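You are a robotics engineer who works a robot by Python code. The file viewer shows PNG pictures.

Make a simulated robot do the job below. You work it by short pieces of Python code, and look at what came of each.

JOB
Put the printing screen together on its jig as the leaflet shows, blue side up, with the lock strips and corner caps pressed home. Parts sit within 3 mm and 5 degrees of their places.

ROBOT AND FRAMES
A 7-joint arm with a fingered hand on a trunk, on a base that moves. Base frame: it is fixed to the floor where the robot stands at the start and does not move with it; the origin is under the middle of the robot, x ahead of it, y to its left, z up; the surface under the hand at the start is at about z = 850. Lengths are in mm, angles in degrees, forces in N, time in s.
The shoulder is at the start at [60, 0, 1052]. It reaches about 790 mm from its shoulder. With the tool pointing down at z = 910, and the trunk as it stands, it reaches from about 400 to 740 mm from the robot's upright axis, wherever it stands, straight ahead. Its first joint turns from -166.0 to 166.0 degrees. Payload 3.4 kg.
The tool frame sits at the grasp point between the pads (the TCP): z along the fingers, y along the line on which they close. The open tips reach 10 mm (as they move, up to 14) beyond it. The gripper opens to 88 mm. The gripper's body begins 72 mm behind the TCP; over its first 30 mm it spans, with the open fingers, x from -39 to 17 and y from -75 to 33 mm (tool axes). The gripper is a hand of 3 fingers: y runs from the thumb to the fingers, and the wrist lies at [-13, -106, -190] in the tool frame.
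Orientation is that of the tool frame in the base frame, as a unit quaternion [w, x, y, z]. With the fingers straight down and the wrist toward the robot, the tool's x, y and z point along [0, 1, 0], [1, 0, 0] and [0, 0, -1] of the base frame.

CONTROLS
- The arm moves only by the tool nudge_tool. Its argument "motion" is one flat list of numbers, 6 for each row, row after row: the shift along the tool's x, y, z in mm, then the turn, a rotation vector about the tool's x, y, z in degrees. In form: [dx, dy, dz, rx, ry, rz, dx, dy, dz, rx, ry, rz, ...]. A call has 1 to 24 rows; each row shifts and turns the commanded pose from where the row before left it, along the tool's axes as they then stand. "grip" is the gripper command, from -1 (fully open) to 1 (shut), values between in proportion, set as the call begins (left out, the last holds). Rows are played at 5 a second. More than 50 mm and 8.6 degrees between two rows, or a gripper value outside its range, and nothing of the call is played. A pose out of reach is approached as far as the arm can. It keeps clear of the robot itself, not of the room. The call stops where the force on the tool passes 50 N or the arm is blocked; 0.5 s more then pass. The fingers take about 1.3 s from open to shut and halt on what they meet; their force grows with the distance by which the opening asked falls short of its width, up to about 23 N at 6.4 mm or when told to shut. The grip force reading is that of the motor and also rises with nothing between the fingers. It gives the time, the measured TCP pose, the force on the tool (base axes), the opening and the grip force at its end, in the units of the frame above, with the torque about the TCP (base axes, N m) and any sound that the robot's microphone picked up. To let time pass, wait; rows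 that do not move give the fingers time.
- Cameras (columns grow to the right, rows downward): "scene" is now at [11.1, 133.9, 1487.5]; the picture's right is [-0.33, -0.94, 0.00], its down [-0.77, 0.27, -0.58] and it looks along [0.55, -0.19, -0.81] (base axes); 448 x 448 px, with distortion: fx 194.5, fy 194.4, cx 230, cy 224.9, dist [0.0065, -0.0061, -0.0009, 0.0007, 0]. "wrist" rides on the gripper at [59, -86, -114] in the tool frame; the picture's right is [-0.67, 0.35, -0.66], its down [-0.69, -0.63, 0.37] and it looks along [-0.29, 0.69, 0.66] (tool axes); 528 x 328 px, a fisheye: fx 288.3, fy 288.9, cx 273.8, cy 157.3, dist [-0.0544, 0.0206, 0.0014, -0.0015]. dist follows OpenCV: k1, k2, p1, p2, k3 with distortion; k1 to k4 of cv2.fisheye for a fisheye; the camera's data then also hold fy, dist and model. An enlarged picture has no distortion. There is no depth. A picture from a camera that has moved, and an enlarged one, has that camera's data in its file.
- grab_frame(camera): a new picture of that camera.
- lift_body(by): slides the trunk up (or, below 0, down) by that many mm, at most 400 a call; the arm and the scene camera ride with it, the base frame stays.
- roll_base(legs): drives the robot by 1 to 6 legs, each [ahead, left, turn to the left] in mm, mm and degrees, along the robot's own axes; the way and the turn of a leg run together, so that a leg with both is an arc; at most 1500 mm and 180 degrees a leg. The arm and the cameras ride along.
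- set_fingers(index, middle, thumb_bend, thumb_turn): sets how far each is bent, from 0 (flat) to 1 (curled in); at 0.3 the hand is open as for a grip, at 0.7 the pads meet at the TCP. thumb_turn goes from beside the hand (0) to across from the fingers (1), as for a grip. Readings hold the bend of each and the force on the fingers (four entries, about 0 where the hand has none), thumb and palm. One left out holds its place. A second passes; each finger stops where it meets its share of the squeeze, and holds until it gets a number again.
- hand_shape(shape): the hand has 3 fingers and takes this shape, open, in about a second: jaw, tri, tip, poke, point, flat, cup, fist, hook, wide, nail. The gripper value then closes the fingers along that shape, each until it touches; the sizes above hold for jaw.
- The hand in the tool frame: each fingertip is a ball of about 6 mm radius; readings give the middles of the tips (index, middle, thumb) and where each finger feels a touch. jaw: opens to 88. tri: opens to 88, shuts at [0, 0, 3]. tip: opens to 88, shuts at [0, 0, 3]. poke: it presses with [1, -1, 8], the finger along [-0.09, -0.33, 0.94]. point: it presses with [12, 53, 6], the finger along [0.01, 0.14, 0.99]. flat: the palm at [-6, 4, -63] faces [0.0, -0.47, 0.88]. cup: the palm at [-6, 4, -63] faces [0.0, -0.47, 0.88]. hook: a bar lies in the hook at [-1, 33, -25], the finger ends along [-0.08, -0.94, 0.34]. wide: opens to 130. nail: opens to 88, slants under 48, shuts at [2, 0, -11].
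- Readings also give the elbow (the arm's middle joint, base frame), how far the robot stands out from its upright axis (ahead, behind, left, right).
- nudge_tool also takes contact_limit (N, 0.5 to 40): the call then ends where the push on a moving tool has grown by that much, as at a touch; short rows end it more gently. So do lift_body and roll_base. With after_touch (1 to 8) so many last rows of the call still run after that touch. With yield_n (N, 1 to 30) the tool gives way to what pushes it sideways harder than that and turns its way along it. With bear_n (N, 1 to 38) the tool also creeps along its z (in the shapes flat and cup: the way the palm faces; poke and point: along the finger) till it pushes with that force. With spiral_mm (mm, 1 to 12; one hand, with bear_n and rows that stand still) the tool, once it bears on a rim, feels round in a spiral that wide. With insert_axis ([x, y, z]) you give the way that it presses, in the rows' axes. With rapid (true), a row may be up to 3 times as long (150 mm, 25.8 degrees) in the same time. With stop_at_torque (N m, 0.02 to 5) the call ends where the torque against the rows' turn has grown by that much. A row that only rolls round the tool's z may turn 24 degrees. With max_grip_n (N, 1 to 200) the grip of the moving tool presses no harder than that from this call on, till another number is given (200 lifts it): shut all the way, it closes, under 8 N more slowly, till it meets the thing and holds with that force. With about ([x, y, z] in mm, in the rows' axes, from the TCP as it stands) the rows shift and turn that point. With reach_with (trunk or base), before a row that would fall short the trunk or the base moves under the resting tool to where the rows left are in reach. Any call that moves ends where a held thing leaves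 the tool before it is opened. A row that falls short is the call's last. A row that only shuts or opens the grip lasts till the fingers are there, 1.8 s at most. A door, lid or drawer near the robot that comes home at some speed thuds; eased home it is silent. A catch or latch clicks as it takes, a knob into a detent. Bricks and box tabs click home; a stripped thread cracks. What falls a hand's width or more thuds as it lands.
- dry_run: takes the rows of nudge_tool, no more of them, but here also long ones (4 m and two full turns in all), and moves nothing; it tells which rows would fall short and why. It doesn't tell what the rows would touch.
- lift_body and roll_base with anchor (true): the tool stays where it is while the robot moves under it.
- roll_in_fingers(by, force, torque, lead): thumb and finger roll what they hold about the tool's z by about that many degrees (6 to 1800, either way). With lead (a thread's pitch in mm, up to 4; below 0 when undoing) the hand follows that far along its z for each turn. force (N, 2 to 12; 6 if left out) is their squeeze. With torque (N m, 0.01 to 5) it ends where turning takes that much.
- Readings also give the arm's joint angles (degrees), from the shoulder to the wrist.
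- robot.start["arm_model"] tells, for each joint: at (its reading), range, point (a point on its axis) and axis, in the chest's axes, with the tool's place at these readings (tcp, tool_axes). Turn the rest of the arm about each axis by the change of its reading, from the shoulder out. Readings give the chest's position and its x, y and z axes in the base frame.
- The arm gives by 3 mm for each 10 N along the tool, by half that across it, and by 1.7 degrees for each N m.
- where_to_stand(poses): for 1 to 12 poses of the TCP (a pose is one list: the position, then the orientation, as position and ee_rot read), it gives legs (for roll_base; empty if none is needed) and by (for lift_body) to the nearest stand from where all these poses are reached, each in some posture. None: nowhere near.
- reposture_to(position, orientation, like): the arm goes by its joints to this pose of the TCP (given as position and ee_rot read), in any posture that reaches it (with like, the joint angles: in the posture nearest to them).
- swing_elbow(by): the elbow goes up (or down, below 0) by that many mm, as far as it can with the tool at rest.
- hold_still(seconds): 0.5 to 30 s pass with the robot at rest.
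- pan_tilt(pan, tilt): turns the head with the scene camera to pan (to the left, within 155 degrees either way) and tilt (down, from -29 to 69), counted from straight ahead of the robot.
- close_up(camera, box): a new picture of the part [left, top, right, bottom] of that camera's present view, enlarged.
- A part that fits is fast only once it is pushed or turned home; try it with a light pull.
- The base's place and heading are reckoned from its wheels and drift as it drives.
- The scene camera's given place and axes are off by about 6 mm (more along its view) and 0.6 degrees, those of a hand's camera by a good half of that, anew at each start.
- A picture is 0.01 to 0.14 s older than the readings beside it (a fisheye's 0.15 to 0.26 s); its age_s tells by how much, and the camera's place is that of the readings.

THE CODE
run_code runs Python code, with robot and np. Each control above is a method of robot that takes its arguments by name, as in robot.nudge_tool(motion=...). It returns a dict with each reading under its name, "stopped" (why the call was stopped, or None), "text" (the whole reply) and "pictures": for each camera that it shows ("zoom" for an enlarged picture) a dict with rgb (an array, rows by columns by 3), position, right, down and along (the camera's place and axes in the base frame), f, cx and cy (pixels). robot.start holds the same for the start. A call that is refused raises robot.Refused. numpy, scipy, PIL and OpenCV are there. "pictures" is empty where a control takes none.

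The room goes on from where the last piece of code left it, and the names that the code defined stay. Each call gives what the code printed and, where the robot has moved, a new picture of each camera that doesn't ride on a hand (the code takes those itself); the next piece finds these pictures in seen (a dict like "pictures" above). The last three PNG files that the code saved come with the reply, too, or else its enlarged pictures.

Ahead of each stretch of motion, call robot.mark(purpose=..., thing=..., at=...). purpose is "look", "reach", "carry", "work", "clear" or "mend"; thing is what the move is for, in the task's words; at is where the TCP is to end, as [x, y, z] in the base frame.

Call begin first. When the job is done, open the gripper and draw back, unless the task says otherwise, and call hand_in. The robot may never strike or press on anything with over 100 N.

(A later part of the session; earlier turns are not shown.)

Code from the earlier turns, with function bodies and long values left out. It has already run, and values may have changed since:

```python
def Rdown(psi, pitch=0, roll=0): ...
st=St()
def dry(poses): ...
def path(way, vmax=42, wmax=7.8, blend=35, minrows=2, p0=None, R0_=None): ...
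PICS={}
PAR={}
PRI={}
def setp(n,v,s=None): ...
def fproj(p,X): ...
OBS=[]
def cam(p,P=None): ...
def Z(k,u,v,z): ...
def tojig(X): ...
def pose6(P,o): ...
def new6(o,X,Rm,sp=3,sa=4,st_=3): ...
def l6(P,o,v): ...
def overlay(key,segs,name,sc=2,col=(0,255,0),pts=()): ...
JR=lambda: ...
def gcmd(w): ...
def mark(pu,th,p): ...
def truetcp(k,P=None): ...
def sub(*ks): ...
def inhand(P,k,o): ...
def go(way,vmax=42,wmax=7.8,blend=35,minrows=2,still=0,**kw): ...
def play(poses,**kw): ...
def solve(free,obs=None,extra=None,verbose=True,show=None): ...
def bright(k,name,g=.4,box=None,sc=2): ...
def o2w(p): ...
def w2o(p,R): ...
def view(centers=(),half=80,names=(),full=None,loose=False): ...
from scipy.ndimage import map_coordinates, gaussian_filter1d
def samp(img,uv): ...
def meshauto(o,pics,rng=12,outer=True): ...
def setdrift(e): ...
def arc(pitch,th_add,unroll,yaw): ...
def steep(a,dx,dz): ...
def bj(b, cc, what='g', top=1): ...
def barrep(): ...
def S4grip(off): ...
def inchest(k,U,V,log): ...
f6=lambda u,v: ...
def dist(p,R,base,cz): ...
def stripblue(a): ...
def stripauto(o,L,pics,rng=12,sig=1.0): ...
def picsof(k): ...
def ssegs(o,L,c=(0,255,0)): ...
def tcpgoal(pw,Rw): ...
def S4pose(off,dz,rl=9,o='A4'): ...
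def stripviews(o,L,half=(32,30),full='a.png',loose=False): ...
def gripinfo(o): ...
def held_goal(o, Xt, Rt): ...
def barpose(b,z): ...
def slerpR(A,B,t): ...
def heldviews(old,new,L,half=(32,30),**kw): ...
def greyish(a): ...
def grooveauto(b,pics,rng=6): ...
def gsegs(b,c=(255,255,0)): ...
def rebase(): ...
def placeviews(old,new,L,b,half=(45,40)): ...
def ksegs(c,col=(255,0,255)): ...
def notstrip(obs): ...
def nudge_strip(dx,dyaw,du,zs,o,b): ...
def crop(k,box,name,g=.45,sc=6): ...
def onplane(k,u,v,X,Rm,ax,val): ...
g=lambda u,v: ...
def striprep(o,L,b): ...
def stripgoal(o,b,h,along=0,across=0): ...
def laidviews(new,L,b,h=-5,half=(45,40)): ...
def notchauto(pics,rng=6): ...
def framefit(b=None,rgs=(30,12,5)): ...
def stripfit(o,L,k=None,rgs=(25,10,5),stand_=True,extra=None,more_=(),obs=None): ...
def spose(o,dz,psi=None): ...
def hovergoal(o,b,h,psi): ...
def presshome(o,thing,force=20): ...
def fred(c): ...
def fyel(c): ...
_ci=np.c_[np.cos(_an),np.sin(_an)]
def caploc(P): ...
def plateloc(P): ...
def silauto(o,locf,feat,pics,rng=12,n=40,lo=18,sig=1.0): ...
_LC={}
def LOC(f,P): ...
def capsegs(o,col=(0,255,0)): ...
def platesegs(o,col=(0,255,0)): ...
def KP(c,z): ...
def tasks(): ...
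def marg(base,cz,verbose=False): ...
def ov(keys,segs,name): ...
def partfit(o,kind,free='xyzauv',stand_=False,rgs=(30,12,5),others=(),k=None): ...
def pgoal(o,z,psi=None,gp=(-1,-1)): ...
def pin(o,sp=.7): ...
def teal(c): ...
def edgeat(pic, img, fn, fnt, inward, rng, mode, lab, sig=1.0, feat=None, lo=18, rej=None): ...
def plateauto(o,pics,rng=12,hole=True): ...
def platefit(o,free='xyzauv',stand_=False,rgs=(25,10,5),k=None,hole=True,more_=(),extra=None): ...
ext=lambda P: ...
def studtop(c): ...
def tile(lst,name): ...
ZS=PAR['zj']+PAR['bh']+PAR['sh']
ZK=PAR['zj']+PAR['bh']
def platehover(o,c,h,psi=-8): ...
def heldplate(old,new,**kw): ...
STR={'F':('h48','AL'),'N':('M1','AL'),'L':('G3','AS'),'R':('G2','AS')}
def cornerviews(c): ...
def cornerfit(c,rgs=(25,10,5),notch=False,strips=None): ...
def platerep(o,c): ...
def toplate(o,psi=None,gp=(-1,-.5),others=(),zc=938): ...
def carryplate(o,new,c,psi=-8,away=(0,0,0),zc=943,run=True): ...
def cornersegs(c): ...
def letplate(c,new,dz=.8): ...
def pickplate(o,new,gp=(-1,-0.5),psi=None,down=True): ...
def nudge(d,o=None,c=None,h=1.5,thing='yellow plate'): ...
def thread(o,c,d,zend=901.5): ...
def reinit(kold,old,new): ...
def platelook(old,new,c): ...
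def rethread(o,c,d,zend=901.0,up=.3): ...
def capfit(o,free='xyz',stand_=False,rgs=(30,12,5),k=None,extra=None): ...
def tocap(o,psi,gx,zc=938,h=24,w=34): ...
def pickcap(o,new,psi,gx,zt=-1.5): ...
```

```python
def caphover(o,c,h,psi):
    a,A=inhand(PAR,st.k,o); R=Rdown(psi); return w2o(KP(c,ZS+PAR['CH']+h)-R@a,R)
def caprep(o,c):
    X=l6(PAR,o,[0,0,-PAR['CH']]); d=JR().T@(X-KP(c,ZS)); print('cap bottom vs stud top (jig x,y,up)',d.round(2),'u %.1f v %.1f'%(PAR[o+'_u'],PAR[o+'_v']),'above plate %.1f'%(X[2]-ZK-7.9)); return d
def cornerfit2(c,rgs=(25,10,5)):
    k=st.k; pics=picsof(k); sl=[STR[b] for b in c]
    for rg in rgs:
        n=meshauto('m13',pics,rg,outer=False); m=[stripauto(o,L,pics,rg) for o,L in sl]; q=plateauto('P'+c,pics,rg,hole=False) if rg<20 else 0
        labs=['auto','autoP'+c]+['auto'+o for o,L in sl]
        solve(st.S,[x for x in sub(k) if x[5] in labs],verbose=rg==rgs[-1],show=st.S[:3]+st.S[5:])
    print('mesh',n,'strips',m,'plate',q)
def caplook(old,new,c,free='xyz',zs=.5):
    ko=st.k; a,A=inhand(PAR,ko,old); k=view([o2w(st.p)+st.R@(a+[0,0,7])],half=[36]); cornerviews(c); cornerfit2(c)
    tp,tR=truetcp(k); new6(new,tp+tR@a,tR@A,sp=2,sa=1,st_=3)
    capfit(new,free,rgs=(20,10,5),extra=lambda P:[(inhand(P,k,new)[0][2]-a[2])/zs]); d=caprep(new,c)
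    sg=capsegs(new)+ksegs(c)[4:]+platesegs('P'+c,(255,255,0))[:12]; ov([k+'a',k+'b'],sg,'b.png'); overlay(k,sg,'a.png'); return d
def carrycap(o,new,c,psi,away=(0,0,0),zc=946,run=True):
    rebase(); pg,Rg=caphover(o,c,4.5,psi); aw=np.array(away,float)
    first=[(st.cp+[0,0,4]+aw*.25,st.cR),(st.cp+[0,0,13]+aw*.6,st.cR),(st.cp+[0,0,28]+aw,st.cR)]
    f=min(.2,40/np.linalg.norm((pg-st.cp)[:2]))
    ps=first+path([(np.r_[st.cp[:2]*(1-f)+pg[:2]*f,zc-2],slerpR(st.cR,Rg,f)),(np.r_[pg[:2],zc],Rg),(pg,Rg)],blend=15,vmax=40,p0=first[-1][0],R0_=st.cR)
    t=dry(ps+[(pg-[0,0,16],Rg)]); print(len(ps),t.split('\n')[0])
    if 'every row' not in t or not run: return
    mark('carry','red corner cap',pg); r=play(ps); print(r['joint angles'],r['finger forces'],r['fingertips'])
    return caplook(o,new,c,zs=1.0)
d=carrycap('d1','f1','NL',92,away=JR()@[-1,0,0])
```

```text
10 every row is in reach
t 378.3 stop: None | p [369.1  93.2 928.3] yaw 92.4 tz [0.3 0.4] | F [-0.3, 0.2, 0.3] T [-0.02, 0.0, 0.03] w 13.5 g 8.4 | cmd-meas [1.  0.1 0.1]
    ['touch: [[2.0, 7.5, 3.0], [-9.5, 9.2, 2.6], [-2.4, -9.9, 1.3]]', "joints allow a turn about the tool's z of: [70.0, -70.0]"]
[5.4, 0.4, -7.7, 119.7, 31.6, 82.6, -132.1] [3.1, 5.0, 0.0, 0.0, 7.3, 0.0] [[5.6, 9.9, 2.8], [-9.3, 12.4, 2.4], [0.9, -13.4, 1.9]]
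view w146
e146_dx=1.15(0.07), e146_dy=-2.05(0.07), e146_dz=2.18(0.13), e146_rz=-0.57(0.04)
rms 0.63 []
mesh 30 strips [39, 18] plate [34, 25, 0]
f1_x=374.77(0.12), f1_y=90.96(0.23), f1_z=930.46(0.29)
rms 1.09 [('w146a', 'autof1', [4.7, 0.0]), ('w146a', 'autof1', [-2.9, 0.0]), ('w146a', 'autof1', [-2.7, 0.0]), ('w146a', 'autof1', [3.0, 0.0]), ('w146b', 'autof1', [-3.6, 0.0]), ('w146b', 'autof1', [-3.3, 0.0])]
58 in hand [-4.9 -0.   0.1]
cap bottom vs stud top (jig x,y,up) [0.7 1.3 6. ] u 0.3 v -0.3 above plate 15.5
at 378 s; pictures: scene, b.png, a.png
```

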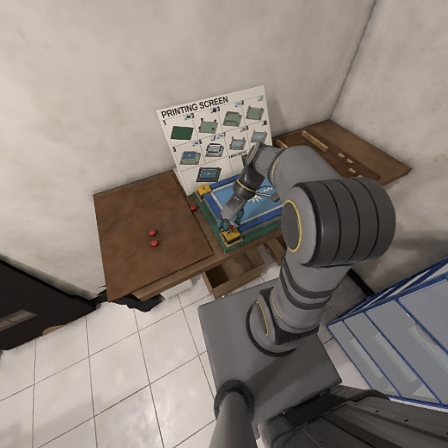

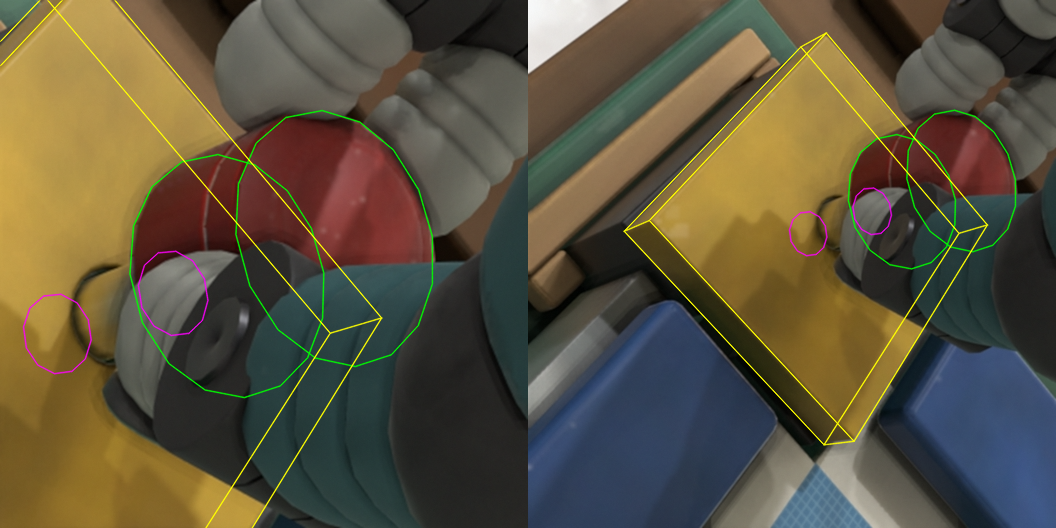

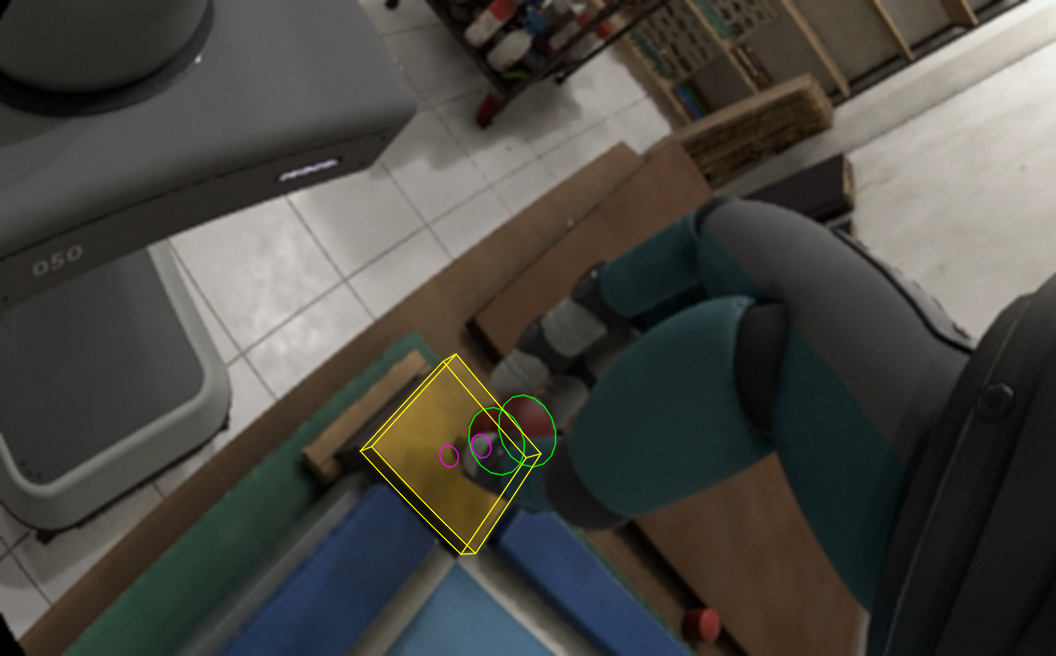

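```python
k=st.k
def seamauto(o,pics,rng=8):
    n=0
    for pic in pics:
        OBS[:]=[x for x in OBS if not(x[0]==pic and x[5]=='seam'+o)]
        p=PICS[pic]; c=cam(p); img=np.asarray(p['rgb']).astype(float); X,Rm=pose6(PAR,o); cl=Rm.T@(c['position']-X); a0=np.arctan2(cl[1],cl[0])
        for a in a0+np.radians(np.linspace(-65,65,15)):
            fn=lambda P,a=a:l6(P,o,[P['CR']*np.cos(a),P['CR']*np.sin(a),-P['CS']])
            q=fproj(c,np.array([fn(PAR),fn(PAR,a+.03)])); d=q[1]-q[0]; d/=np.linalg.norm(d); nn=np.array([-d[1],d[0]]); q=q[0]
            if not(rng+8<q[0]<520-rng and rng+8<q[1]<520-rng): continue
            s=np.arange(-rng-6,rng+6.01,.25); col=samp(img,q+s[:,None,None]*nn+np.arange(-3,4)[None,:,None]*d).mean(1)
            g=gaussian_filter1d(col[:,1],3); rid=g[24:-24]-np.maximum(g[:-48],g[48:]); j=int(np.argmax(rid))
            if rid[j]>5 and fred(col[j])>15 and fred(col[j+48])>15:
                u=q+s[j+24]*nn; OBS.append((pic,fn,u[0],u[1],1.0,'seam'+o,nn)); n+=1
    return n
setp('CS',4.4,1)
# learn the cap's shape on caps standing free
ref=[('c1','w143h'),('c1','w144a'),('c4','w143i'),('c2','w118b'),('c3','w118b'),('c2','w124a')]
for i,(o,pic) in enumerate(ref):
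    X,_=pose6(PAR,o); new6('cal%d'%i,X,np.eye(3),sp=2,sa=1,st_=.01); PRI['cal%d_z'%i]=(X[2],.3)
for n_,v in (('CE',1.3),('CT',.7),('CD',.2)): setp(n_,v,.7)
def caploc(P):
    r,h=P['CR'],P['CH']; pr=[(r,-h+.3),(r-.3,-h),(r,-P['CE']),(r-P['CT']*.3,-P['CE']*.65),(r-P['CT'],-P['CE']*.4),(r*.65,-P['CD']),(r*.3,-.03)]
    return np.vstack([np.c_[_ci*a,np.full(48,z)] for a,z in pr])
def LOC(f,P):
    key=(f.__name__,P['CR'],P['CH'],P['CE'],P['CT'],P['CD']) if f is caploc else (f.__name__,P['pa'],P['pt'])
    if key not in _LC:
        if len(_LC)>200:_LC.clear()
        _LC[key]=f(P)
    return _LC[key]
for rg in (14,8,4):
    n=[(silauto('cal%d'%i,caploc,fred,[pic],rg,n=60),seamauto('cal%d'%i,[pic],rg)) for i,(o,pic) in enumerate(ref)]
    solve(['CR','CH','CS','CE','CT']+['cal%d_%s'%(i,a) for i in range(len(ref)) for a in 'xyz'],[x for x in OBS if 'cal' in x[5]],verbose=rg==4,show=['CR','CH','CS','CE','CT'])
print(n)
def capfit(o,free='xyz',stand_=False,rgs=(30,12,5),k=None,extra=None):
    k=k or st.k; M=[o+'_'+n for n in free]; pics=[p for p in picsof(k) if p!=k]
    for rg in rgs:
        n=silauto(o,caploc,fred,pics,rg,n=70); m=seamauto(o,pics[:1],max(rg,6)) if rg<15 else 0
        solve((st.S if stand_ else [])+M,[x for x in sub(k) if x[5] in('auto'+o,'seam'+o)],extra=extra,verbose=rg==rgs[-1],show=(st.S[:3] if stand_ else [])+M)
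    print(n,m,'in hand',inhand(PAR,k,o)[0].round(1))
capfit('f1','xyzuv',rgs=(10,6,4)); d=caprep('f1','NL'); ov([k+'a'],capsegs('f1'),'b.png')
```

```text
CR=9.85(0.03), CH=13.77(0.27), CS=4.22(0.25), CE=0.96(0.30), CT=0.24(0.23)
rms 0.6 [('w143h', 'autocal0', [-2.7, 0.0]), ('w143h', 'autocal0', [-3.4, 0.0]), ('w144a', 'autocal1', [-3.2, 0.0]), ('w143i', 'autocal2', [-4.0, 0.0]), ('w143i', 'autocal2', [-4.8, 0.0]), ('w118b', 'autocal3', [-3.1, 0.0]), ('w124a', 'autocal5', [-4.5, 0.0])]
[(58, 13), (42, 11), (48, 12), (52, 12), (47, 13), (43, 10)]
f1_x=374.71(0.12), f1_y=90.90(0.22), f1_z=930.08(0.30), f1_u=-1.03(0.48), f1_v=-0.16(0.24)
rms 0.94 [('w146a', 'autof1', [-3.0, 0.0]), ('w146a', 'autof1', [-3.1, 0.0]), ('w146b', 'autof1', [-3.7, 0.0]), ('w146b', 'autof1', [-3.1, 0.0])]
67 6 in hand [-4.9 -0.1  0.5]
cap bottom vs stud top (jig x,y,up) [0.7 0.9 6.5] u -1.0 v -0.2 above plate 16.1
at 378 s; pictures: b.png
```

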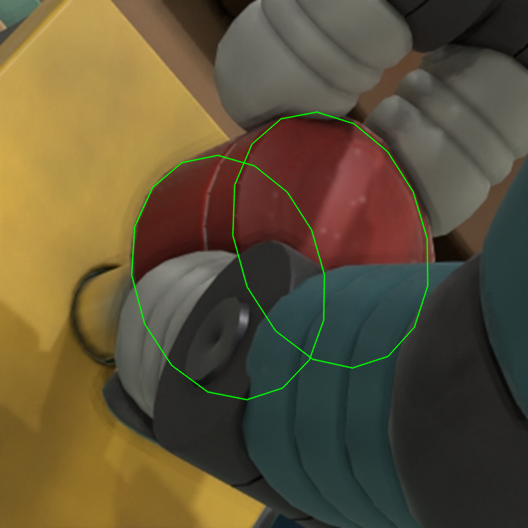

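```python
nudge(d*[.9,.9,1],h=1.5,thing='red corner cap')
d=caplook('f1','g1','NL')
```

```text
t 379.1 stop: None | p [367.4  93.7 923.9] yaw 92.4 tz [0.3 0.2] | F [0.3, 0.0, 0.0] T [0.01, 0.0, -0.01] w 13.5 g 8.1 | cmd-meas [ 1.2 -2.2  1.6]
    ['touch: [[1.5, 6.9, 2.8], [-8.2, 8.7, 3.0], [-1.8, -9.8, 2.2]]', "joints allow a turn about the tool's z of: [70.0, -70.0]"]
view w147
e147_dx=1.89(0.07), e147_dy=-1.46(0.07), e147_dz=0.93(0.13), e147_rz=-0.56(0.04)
rms 0.75 [('w147', 'autoG3', [-3.1, 0.0])]
mesh 29 strips [39, 14] plate [31, 24, 0]
g1_x=374.37(0.10), g1_y=91.14(0.19), g1_z=924.22(0.24)
rms 1.08 [('w147a', 'autog1', [-3.1, 0.0]), ('w147a', 'autog1', [-4.1, 0.0]), ('w147a', 'autog1', [3.1, 0.0]), ('w147a', 'autog1', [2.8, 0.0]), ('w147b', 'autog1', [-3.0, 0.0])]
66 6 in hand [-5.1 -0.   0.5]
cap bottom vs stud top (jig x,y,up) [0.3 1.1 0.7] u -1.1 v -0.2 above plate 10.2
at 379 s; pictures: scene, b.png, a.png
```

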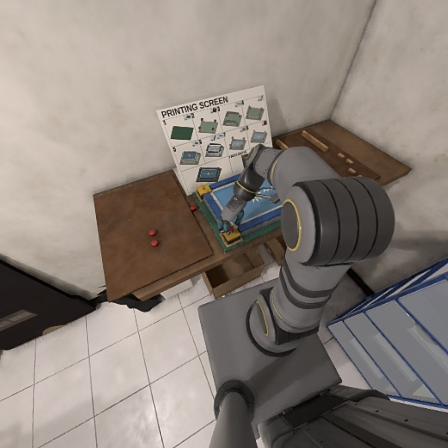

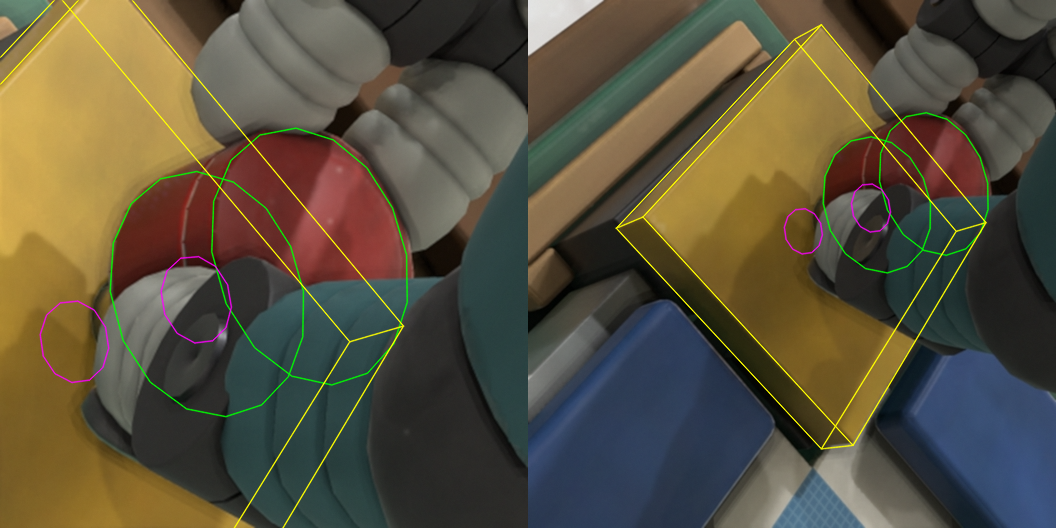

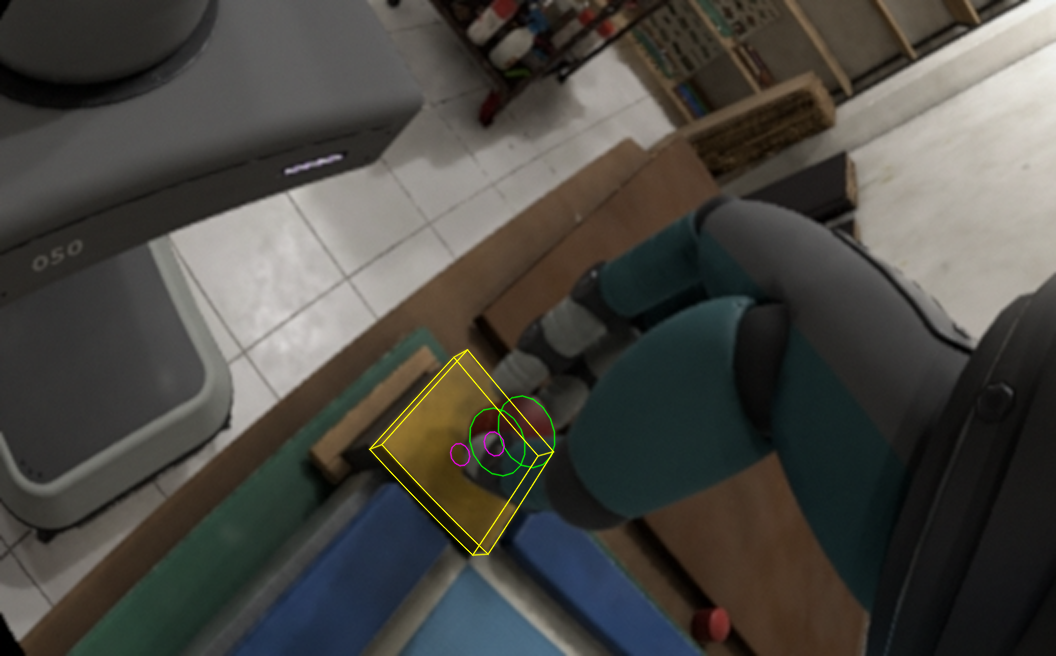

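```python
def capdown(d,up=0,lim=3):
    rebase(); p0=st.cp.copy(); R=st.cR.copy()
    p1=p0+JR()@[-d[0],-d[1],0]+[0,0,up]; p2=np.r_[p1[:2],p0[2]-d[2]-10.5]
    n=int(np.ceil((p1[2]-p2[2])/1.8)); mark('carry','red corner cap',p2)
    r=play([(p1,R),(p1-[0,0,.4],R)]+[(p1+(p2-p1)*t,R) for t in np.arange(1,n+1)/n],contact_limit=lim); print(r['finger forces'],r['fingertips']); return r
capdown(d*[.9,.9,1]); d=caplook('g1','h1','NL',free='xyzuv')
```

```text
t 381.6 stop: stopped in row 9: the force on the tool changed by as much as was asked; the commanded pose now lies on the row's line, as far along as the tool got | p [369.2  91.9 915.1] yaw 92.5 tz [0.5 0.2] | F [0.7, -0.2, 0.9] T [0.03, 0.0, -0.02] w 13.4 g 10.0 | cmd-meas [-0.9 -0.4 -0.7]
    ['touch: [[1.6, 6.8, 2.6], [-7.9, 9.2, 2.9], [-1.3, -10.8, 2.0]]', "joints allow a turn about the tool's z of: [70.0, -70.0]", 'heard: snap', "stopped in row 9: the force on the tool changed by as much as was asked; the commanded pose now lies on the row's line, as far along as the tool got"]
[3.4, 6.1, 0.1, 0.0, 8.4, 0.0] [[5.0, 9.0, 2.2], [-9.3, 12.4, 2.4], [0.2, -12.6, 2.8]]
view w148
e148_dx=0.57(0.06), e148_dy=-1.72(0.07), e148_dz=-1.22(0.12), e148_rz=-0.70(0.05)
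rms 0.8 [('w148', 'autoM1', [2.9, 0.0]), ('w148a', 'autoPNL', [3.5, 0.0]), ('w148a', 'autoPNL', [3.3, 0.0])]
mesh 26 strips [41, 11] plate [35, 26, 0]
h1_x=374.07(0.14), h1_y=90.30(0.23), h1_z=914.11(0.33), h1_u=-2.88(0.70), h1_v=-2.30(0.41)
rms 1.61 [('w148a', 'autoh1', [-8.1, 0.0]), ('w148a', 'autoh1', [-3.6, 0.0]), ('w148a', 'autoh1', [2.7, 0.0]), ('w148a', 'autoh1', [3.1, 0.0]), ('w148a', 'autoh1', [4.2, 0.0]), ('w148a', 'autoh1', [3.9, 0.0]), ('w148b', 'autoh1', [-3.4, 0.0]), ('w148b', 'autoh1', [-4.6, 0.0]), ('w148b', 'autoh1', [-5.0, 0.0]), ('w148b', 'autoh1', [-4.9, 0.0]), ('w148b', 'autoh1', [-4.7, 0.0]), ('w148b', 'autoh1', [-3.0, 0.0]), ('w148b', 'autoh1', [-3.3, 0.0]), ('w148b', 'autoh1', [2.9, 0.0])]
56 4 in hand [-5.  -0.  -0.1]
cap bottom vs stud top (jig x,y,up) [ 0.6 -0.2 -9.4] u -2.9 v -2.3 above plate 0.1
at 382 s; pictures: scene, b.png, a.png
```

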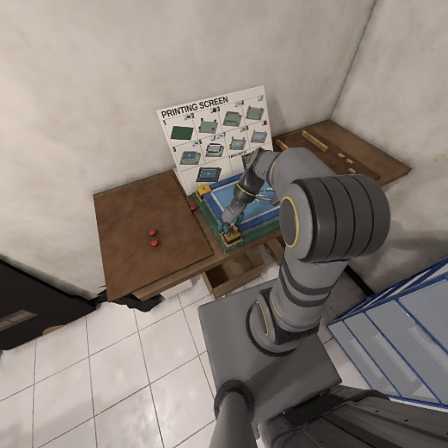

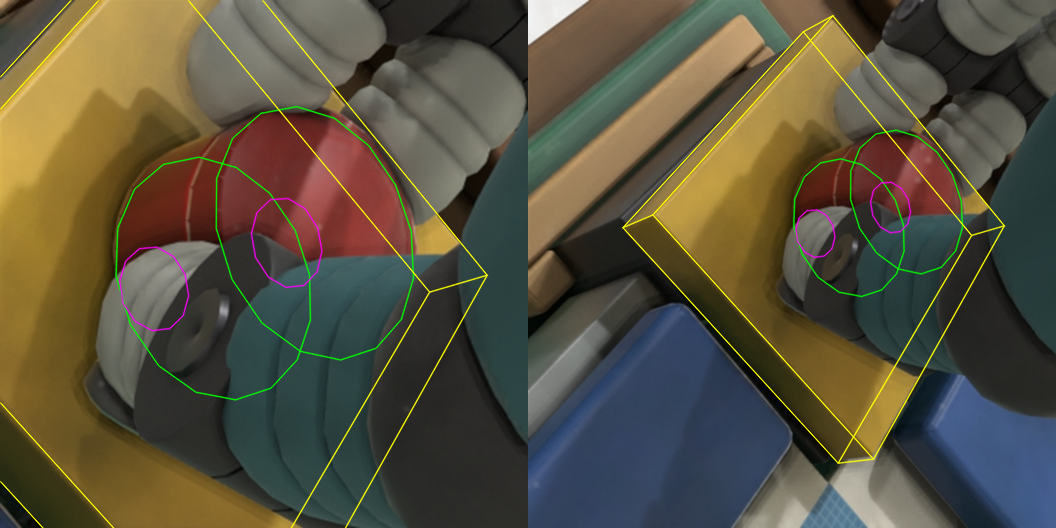

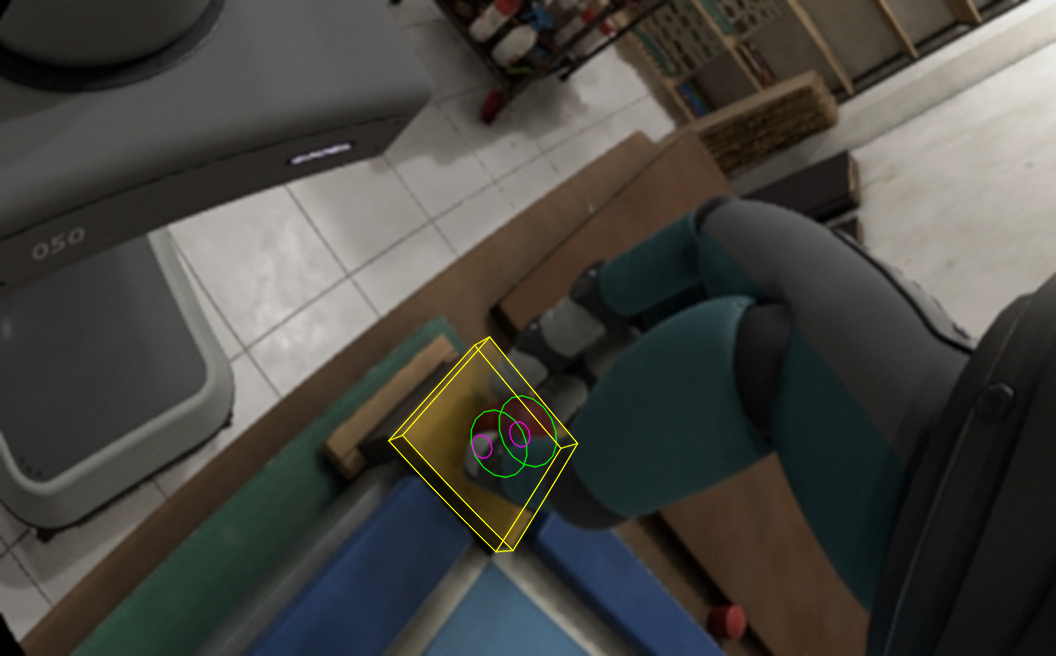

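```python
def presspull():
    rebase(); p0=st.cp.copy(); R=st.cR.copy(); mark('work','red corner cap',p0)
    r=play([(p0-[0,0,z],R) for z in (1,2,3,4)],contact_limit=7); print('press',r['contact_force'],r['fingertips'])
    p1=st.cp.copy()
    r=play([(np.r_[p0[:2],p1[2]+(p0[2]+1.2-p1[2])*t],R) for t in (.5,1,1,1)]); print('pull',r['contact_force'],r.get('mean force'),r['fingertips'],r['finger forces'])
    return r
r=presspull(); d=caplook('h1','i1','NL',free='xyz',zs=3)
```

```text
t 382.8 stop: None | p [367.3  92.2 913.8] yaw 92.5 tz [0.5 0.2] | F [0.8, -1.2, 6.7] T [0.0, -0.02, 0.02] w 13.4 g 12.2 | cmd-meas [ 1.2 -0.6 -3.8]
    ['touch: [[3.4, 6.1, 2.1], [-8.2, 8.8, 2.1], [-0.1, -8.9, 2.1]]', "joints allow a turn about the tool's z of: [60.0, -70.0]"]
press [0.8, -1.2, 6.7] [[6.5, 8.6, 3.1], [-9.1, 12.2, 3.2], [0.2, -12.6, 2.8]]
t 384.1 stop: None | p [368.6  91.4 915.5] yaw 92.5 tz [0.3 0.2] | F [1.1, -0.1, -2.4] T [-0.02, -0.02, 0.06] w 13.1 g 11.9 | cmd-meas [-0.1  0.2 -0.3]
    ['mean force: [0.09, 0.08, -2.69]', 'touch: [[2.5, 6.8, 3.4], [-9.5, 9.3, 2.7], [-1.1, -8.5, 1.2]]', "joints allow a turn about the tool's z of: [70.0, -70.0]"]
pull [1.1, -0.1, -2.4] [0.09, 0.08, -2.69] [[4.6, 8.9, 2.0], [-9.9, 11.9, 2.5], [0.2, -12.6, 2.8]] [4.4, 7.0, 0.1, 0.0, 9.0, 0.0]
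view w149
e149_dx=0.34(0.07), e149_dy=-1.42(0.08), e149_dz=-0.44(0.15), e149_rz=-0.53(0.05)
rms 1.08 [('w149b', 'autoM1', [3.0, 0.0]), ('w149b', 'autoM1', [3.0, 0.0]), ('w149b', 'autoM1', [3.0, 0.0]), ('w149b', 'autoM1', [3.1, 0.0]), ('w149b', 'autoM1', [3.3, 0.0]), ('w149b', 'autoPNL', [2.7, 0.0]), ('w149b', 'autoPNL', [2.8, 0.0]), ('w149b', 'autoPNL', [3.0, 0.0]), ('w149b', 'autoPNL', [3.6, 0.0]), ('w149b', 'autoPNL', [3.0, 0.0]), ('w149b', 'autoPNL', [3.3, 0.0]), ('w149b', 'autoPNL', [3.7, 0.0]), ('w149b', 'autoPNL', [3.5, 0.0]), ('w149b', 'autoPNL', [3.0, 0.0]), ('w149b', 'autoPNL', [2.9, 0.0]), ('w149c', 'autoPNL', [3.5, 0.0]), ('w149c', 'autoPNL', [3.2, 0.0]), ('w149c', 'autoPNL', [3.3, 0.0])]
mesh 26 strips [40, 11] plate [28, 23, 0]
i1_x=373.75(0.15), i1_y=88.56(0.29), i1_z=916.07(0.35)
rms 1.65 [('w149a', 'autoi1', [2.7, 0.0]), ('w149a', 'autoi1', [4.4, 0.0]), ('w149a', 'autoi1', [-3.0, 0.0]), ('w149a', 'autoi1', [-3.1, 0.0]), ('w149a', 'autoi1', [-3.5, 0.0]), ('w149a', 'autoi1', [4.9, 0.0]), ('w149a', 'autoi1', [6.8, 0.0]), ('w149a', 'autoi1', [6.0, 0.0]), ('w149a', 'autoi1', [-3.2, 0.0]), ('w149b', 'autoi1', [3.1, 0.0]), ('w149b', 'autoi1', [-3.9, 0.0]), ('w149b', 'autoi1', [-4.3, 0.0]), ('w149b', 'autoi1', [4.1, 0.0]), ('w149b', 'autoi1', [3.4, 0.0])]
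56 5 in hand [-4.8 -1.  -0.8]
cap bottom vs stud top (jig x,y,up) [ 0.6 -2.  -7.5] u -3.3 v -2.3 above plate 2.1
at 384 s; pictures: scene, b.png, a.png
```

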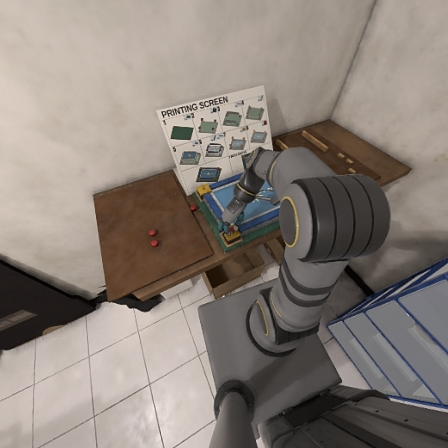

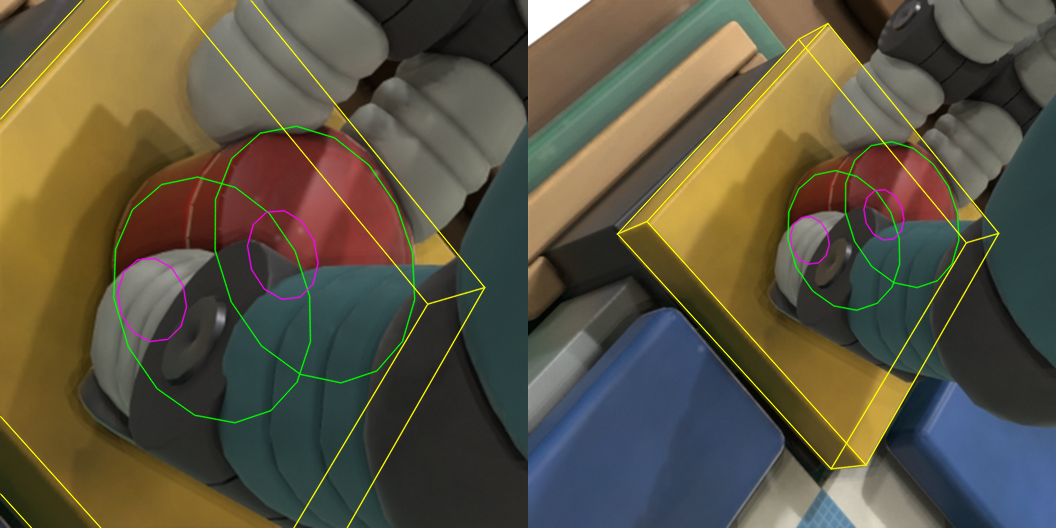

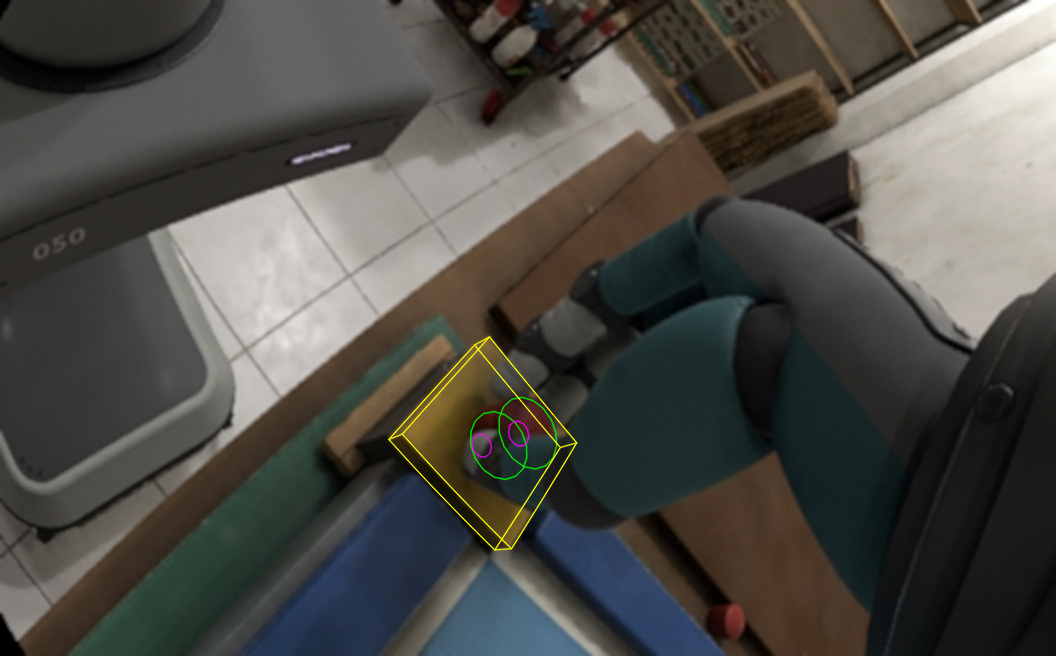

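```python
def fred(c): return np.clip((c[...,0]-c[...,1])-1.0*np.maximum(c[...,1]-c[...,2],0),0,None)/(c[...,0]+25)*100
def letcap(c):
    rebase(); mark('clear','red corner cap',st.cp+[0,0,30])
    play([(st.cp,st.cR)],grip=gcmd(36))
    new6('K'+c,KP(c,ZK+7.9+PAR['CH']),np.eye(3),sp=1.5,sa=1,st_=2)
    k=view([pose6(PAR,'K'+c)[0]-[0,0,7]],half=[36]); cornerviews(c); cornerfit(c)
    for n in 'xyzauv': PRI['P'+c+'_'+n]=(PAR['P'+c+'_'+n],{'a':4,'z':.3}.get(n,.5))
    platefit('P'+c,'xyza',hole=False); platerep('P'+c,c); capfit('K'+c,'xyz',rgs=(15,8,5)); caprep('K'+c,c)
    sg=capsegs('K'+c)+platesegs('P'+c,(255,255,0))[:12]; ov([k+'a',k+'b'],sg,'b.png')
letcap('NL')
```

```text
t 385.5 stop: None | p [368.4  93.2 916.4] yaw 92.4 tz [0.5 0.2] | F [0.2, 0.1, -1.1] T [0.03, 0.0, 0.04] w 34.0 g 0.1 | cmd-meas [-0.1 -2.4 -1.2]
    ['mean force: [-0.07, 0.34, -0.9]', "joints allow a turn about the tool's z of: [70.0, -70.0]"]
view w150
e150_dx=0.43(0.16), e150_dy=-2.80(0.14), e150_dz=-0.03(0.30), e150_rz=-0.60(0.06)
rms 0.62 [('w150', 'autoM1', [-2.9, 0.0])]
mesh 27 notch 0 strips [37, 10]
PNL_x=373.80(0.06), PNL_y=89.15(0.12), PNL_z=901.72(0.16), PNL_a=-5.78(0.12)
rms 0.47 []
[36, 19, 0] in hand [-4.8 -0.3 14.2] rel yaw -7.6
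hole bottom vs stud top (jig x,y,up) [ -0.1  -0.8 -15.7] dyaw 2.1 u -0.6 v 0.6 above block 1.8
KNL_x=374.15(0.06), KNL_y=90.10(0.09), KNL_z=914.03(0.12)
rms 0.94 [('w150a', 'autoKNL', [-3.2, 0.0]), ('w150a', 'autoKNL', [3.1, 0.0]), ('w150a', 'autoKNL', [-5.5, 0.0]), ('w150b', 'autoKNL', [-3.1, 0.0]), ('w150b', 'autoKNL', [-3.2, 0.0]), ('w150b', 'autoKNL', [-4.1, 0.0]), ('w150b', 'autoKNL', [-4.6, 0.0])]
103 13 in hand [-5.3  0.7  1.9]
cap bottom vs stud top (jig x,y,up) [ 0.1  0.3 -9.5] u 0.0 v 0.0 above plate 0.0
at 386 s; pictures: scene, b.png
```

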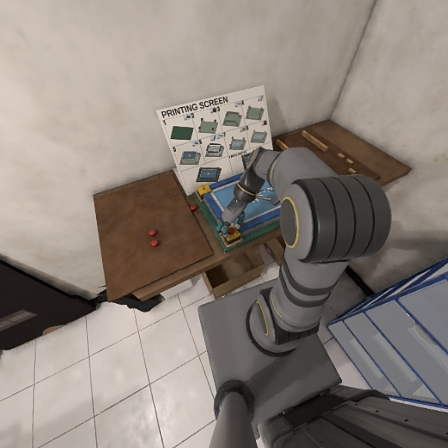

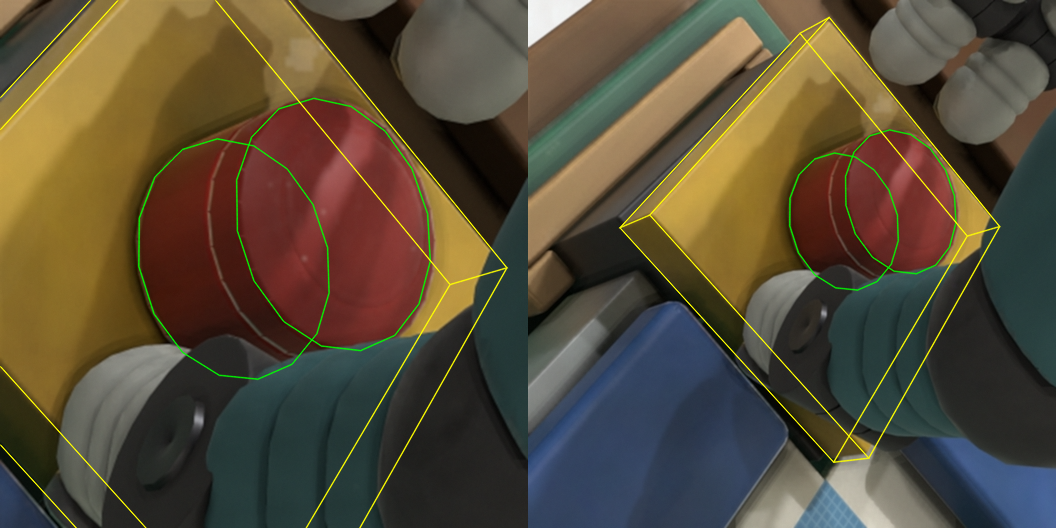

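```python
def tocap(o,psi,gx,zc=944,h=24,w=34):
    rebase(); top=PAR[o+'_z']; pg,Rg=pgoal(o,top+h,psi,(gx,-1))
    ps=path([(np.r_[st.cp[:2],zc],st.cR),(np.r_[pg[:2],zc-8],Rg),(pg,Rg)],blend=14); t=dry(ps+[(pg-[0,0,h+2],Rg)]); print(len(ps),t.split('\n')[0])
    if 'every row' not in t: return
    print([(tojig(o2w(p)).round().tolist()) for p,_ in ps[:3]+ps[-4:]])
    mark('reach','red corner cap',pg)
    r=play(ps); print(r['joint angles'])
    pin(o,.5); k=view([pose6(PAR,o)[0]-[0,0,7]],half=[36],full='a.png'); capfit(o,'xyz',True); ov([k+'a'],capsegs(o),'b.png')
    tp,tR=truetcp(k); print('tips rel. cap top (jig)',[(JR().T@(tp+tR@np.array(f)-pose6(PAR,o)[0])).round(1).tolist() for f in st.last['fingertips']])
setp('PNL_z',900.5); setp('PNL_x',374.0); setp('PNL_y',89.8); setp('PNL_u',0); setp('PNL_v',0)
setp('c4_z',848.5+PAR['CH']); setp('c2_z',858.6+PAR['CH']); setp('c3_z',858.6+PAR['CH'])
setdrift('e123')
tocap('c4',-14,-0.5,h=28)
```

```text
18 every row is in reach
[[-116.0, 148.0, 930.0], [-110.0, 150.0, 944.0], [-96.0, 155.0, 943.0], [65.0, 210.0, 937.0], [77.0, 214.0, 932.0], [78.0, 215.0, 904.0], [78.0, 215.0, 890.0]]
t 389.7 stop: None | p [568.2 133.2 889.5] yaw -13.1 tz [-0.3 -0.2] | F [-0.1, -0.1, -0.2] T [-0.01, 0.03, 0.02] w 34.2 g 0.0 | cmd-meas [-0.1 -2.7  0.8]
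    ["joints allow a turn about the tool's z of: [130.0, 0.0]"]
[-14.8, 11.9, 1.4, 113.5, -24.8, 20.3, 34.0]
view w151
e151_dx=1.90(0.48), e151_dy=-4.07(0.49), e151_dz=-1.92(0.27), c4_x=568.81(0.48), c4_y=127.24(0.48), c4_z=862.30(0.20)
rms 0.64 [('w151a', 'autoc4', [-3.6, 0.0])]
41 13 in hand [-1.4 -1.4 25. ]
tips rel. cap top (jig) [[25.1, 4.9, 21.8], [23.7, -8.9, 22.4], [-22.1, 3.3, 23.3]]
at 390 s; pictures: scene, a.png, b.png
```

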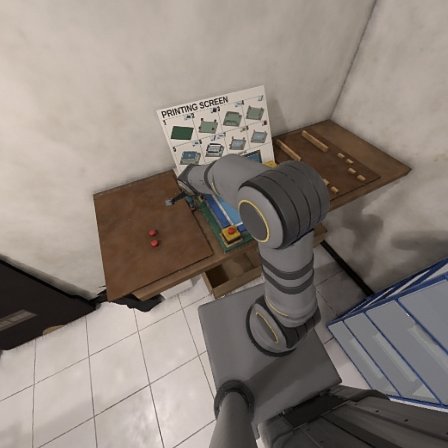

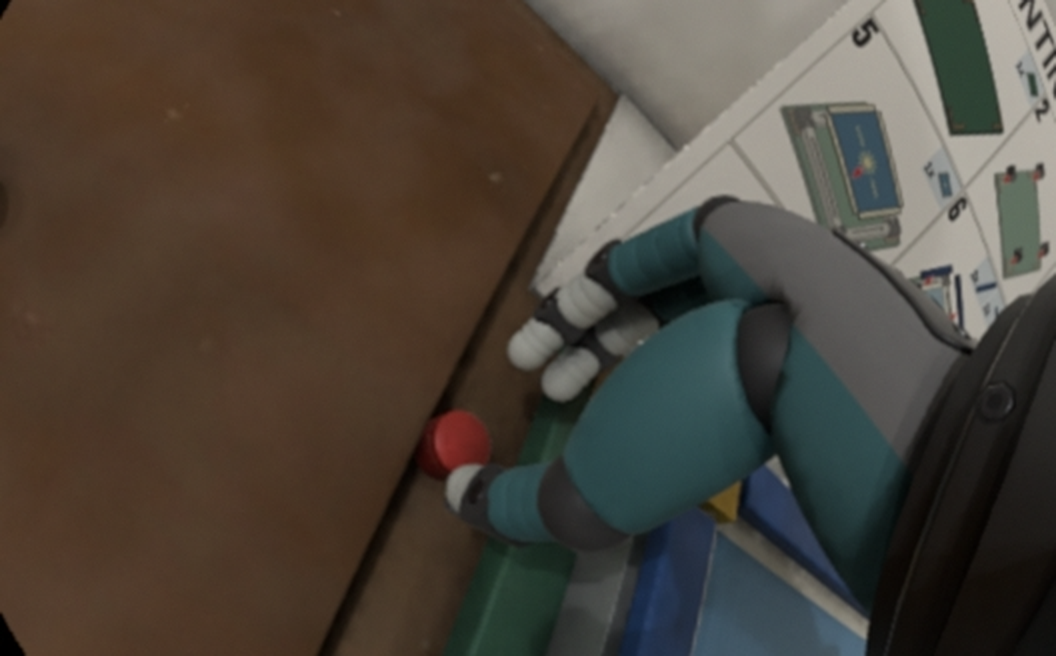

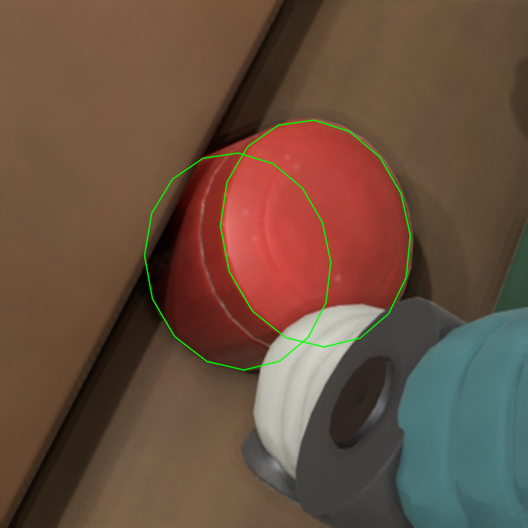

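```python
ok=pickcap('c4','d4',-15,0.0,zt=-1.8)
```

```text
[ -0.8  -1.3 -26.8]
t 391.4 stop: None | p [567.2 129.9 861.7] yaw -15.1 tz [-0.1  0.1] | F [0.6, -0.5, -0.1] T [0.0, 0.02, -0.05] w 34.2 g 0.0 | cmd-meas [ 0.7  0.2 -1.2]
    ["joints allow a turn about the tool's z of: [140.0, 0.0]"]
[0.0, 0.0, 0.0, 0.0, 0.1, 0.1]
t 393.0 stop: None | p [567.1 129.9 861.8] yaw -15.1 tz [-0.1  0.1] | F [0.1, 0.3, 0.0] T [-0.01, 0.0, -0.03] w 14.8 g 7.9 | cmd-meas [ 0.8  0.2 -1.3]
    ['mean force: [0.1, 0.01, 0.08]', 'touch: [[3.8, 10.9, 2.3], [-5.5, 8.8, 2.6], [-0.2, -8.1, 2.3]]', "joints allow a turn about the tool's z of: [140.0, 0.0]"]
[[4.7, 13.7, 3.3], [-9.5, 12.3, 2.7], [-0.9, -13.2, 1.9]] [3.5, 1.6, 0.0, 0.0, 5.3, 0.1]
view w152
d4_x=569.98(0.11), d4_y=127.12(0.11), d4_z=863.08(0.18)
rms 0.72 [('w152a', 'autod4', [2.9, 0.0])]
30 9 in hand [ 0.5  0.5 -1.1]
at 393 s; pictures: scene, a.png, b.png
```

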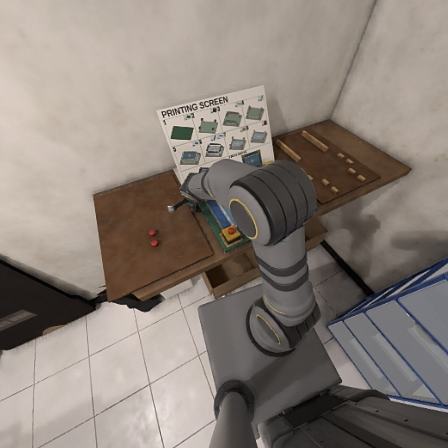

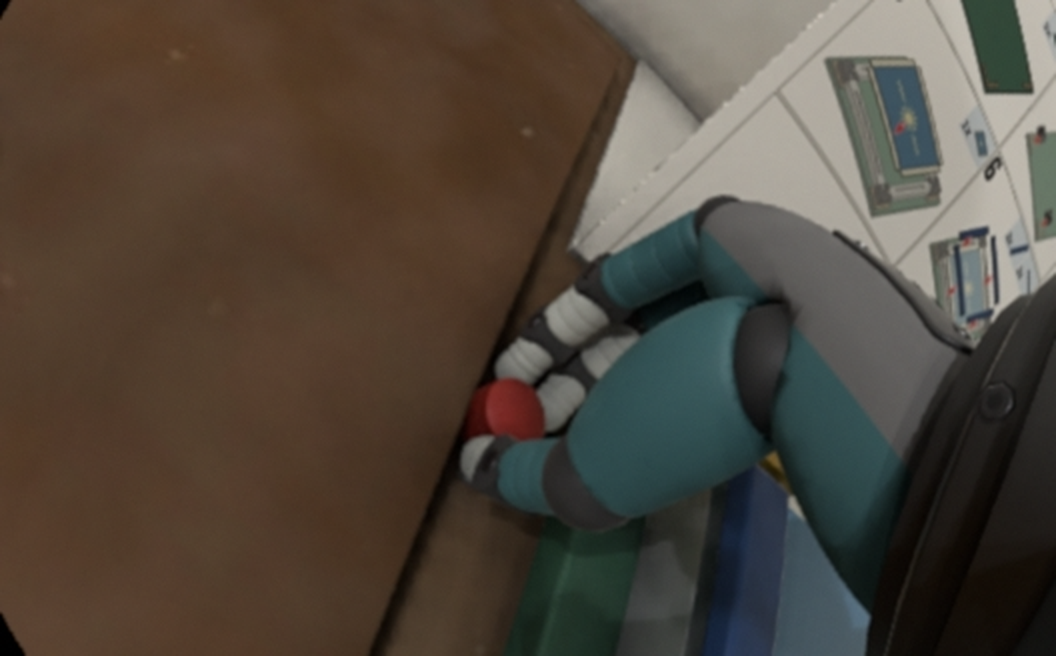

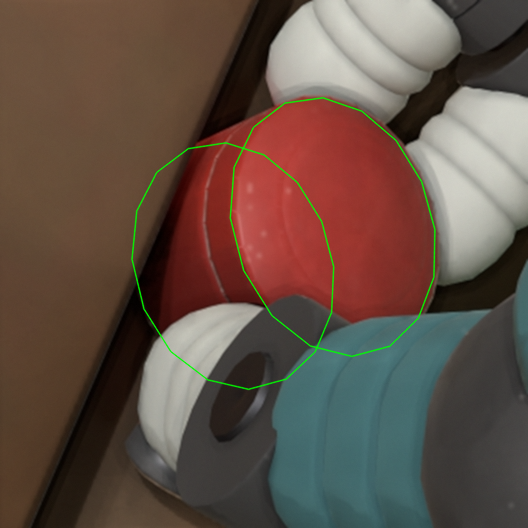

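```python
d=carrycap('d4','f4','FL',-12,away=JR()@[0,-1.5,0],zc=942)
```

```text
9 every row is in reach
t 395.3 stop: None | p [589.   62.8 927.7] yaw -11.9 tz [-0.2  0. ] | F [0.1, 0.3, -0.1] T [0.01, 0.01, 0.01] w 13.9 g 11.8 | cmd-meas [ 1.  -0.9 -0.7]
    ['touch: [[3.7, 10.6, 1.7], [-6.4, 7.8, 2.0], [-0.2, -8.1, 1.9]]', "joints allow a turn about the tool's z of: [120.0, -120.0]"]
[-1.4, 13.8, 4.4, 103.5, -4.4, 25.9, 4.7] [7.0, 3.7, 0.0, 0.0, 9.8, 0.1] [[5.3, 13.7, 2.7], [-9.2, 11.2, 3.1], [-0.1, -12.4, 1.7]]
view w153
e153_dx=1.33(0.05), e153_dy=-3.80(0.07), e153_dz=0.90(0.12), e153_rz=-0.23(0.03)
rms 0.71 [('w153', 'autoh48', [-3.9, 0.0]), ('w153', 'autoh48', [-2.9, 0.0]), ('w153', 'autoh48', [-3.2, 0.0]), ('w153', 'autoh48', [-3.6, 0.0]), ('w153', 'autoh48', [3.2, 0.0])]
mesh 49 strips [23, 45] plate [40, 16, 0]
f4_x=592.84(0.10), f4_y=58.61(0.08), f4_z=930.46(0.14)
rms 0.59 [('w153b', 'autof4', [-5.3, 0.0])]
93 7 in hand [ 0.4  1.7 -2.8]
cap bottom vs stud top (jig x,y,up) [ 0.8 -0.5  6.9] u -0.1 v 0.0 above plate 16.5
at 395 s; pictures: scene, b.png, a.png
```

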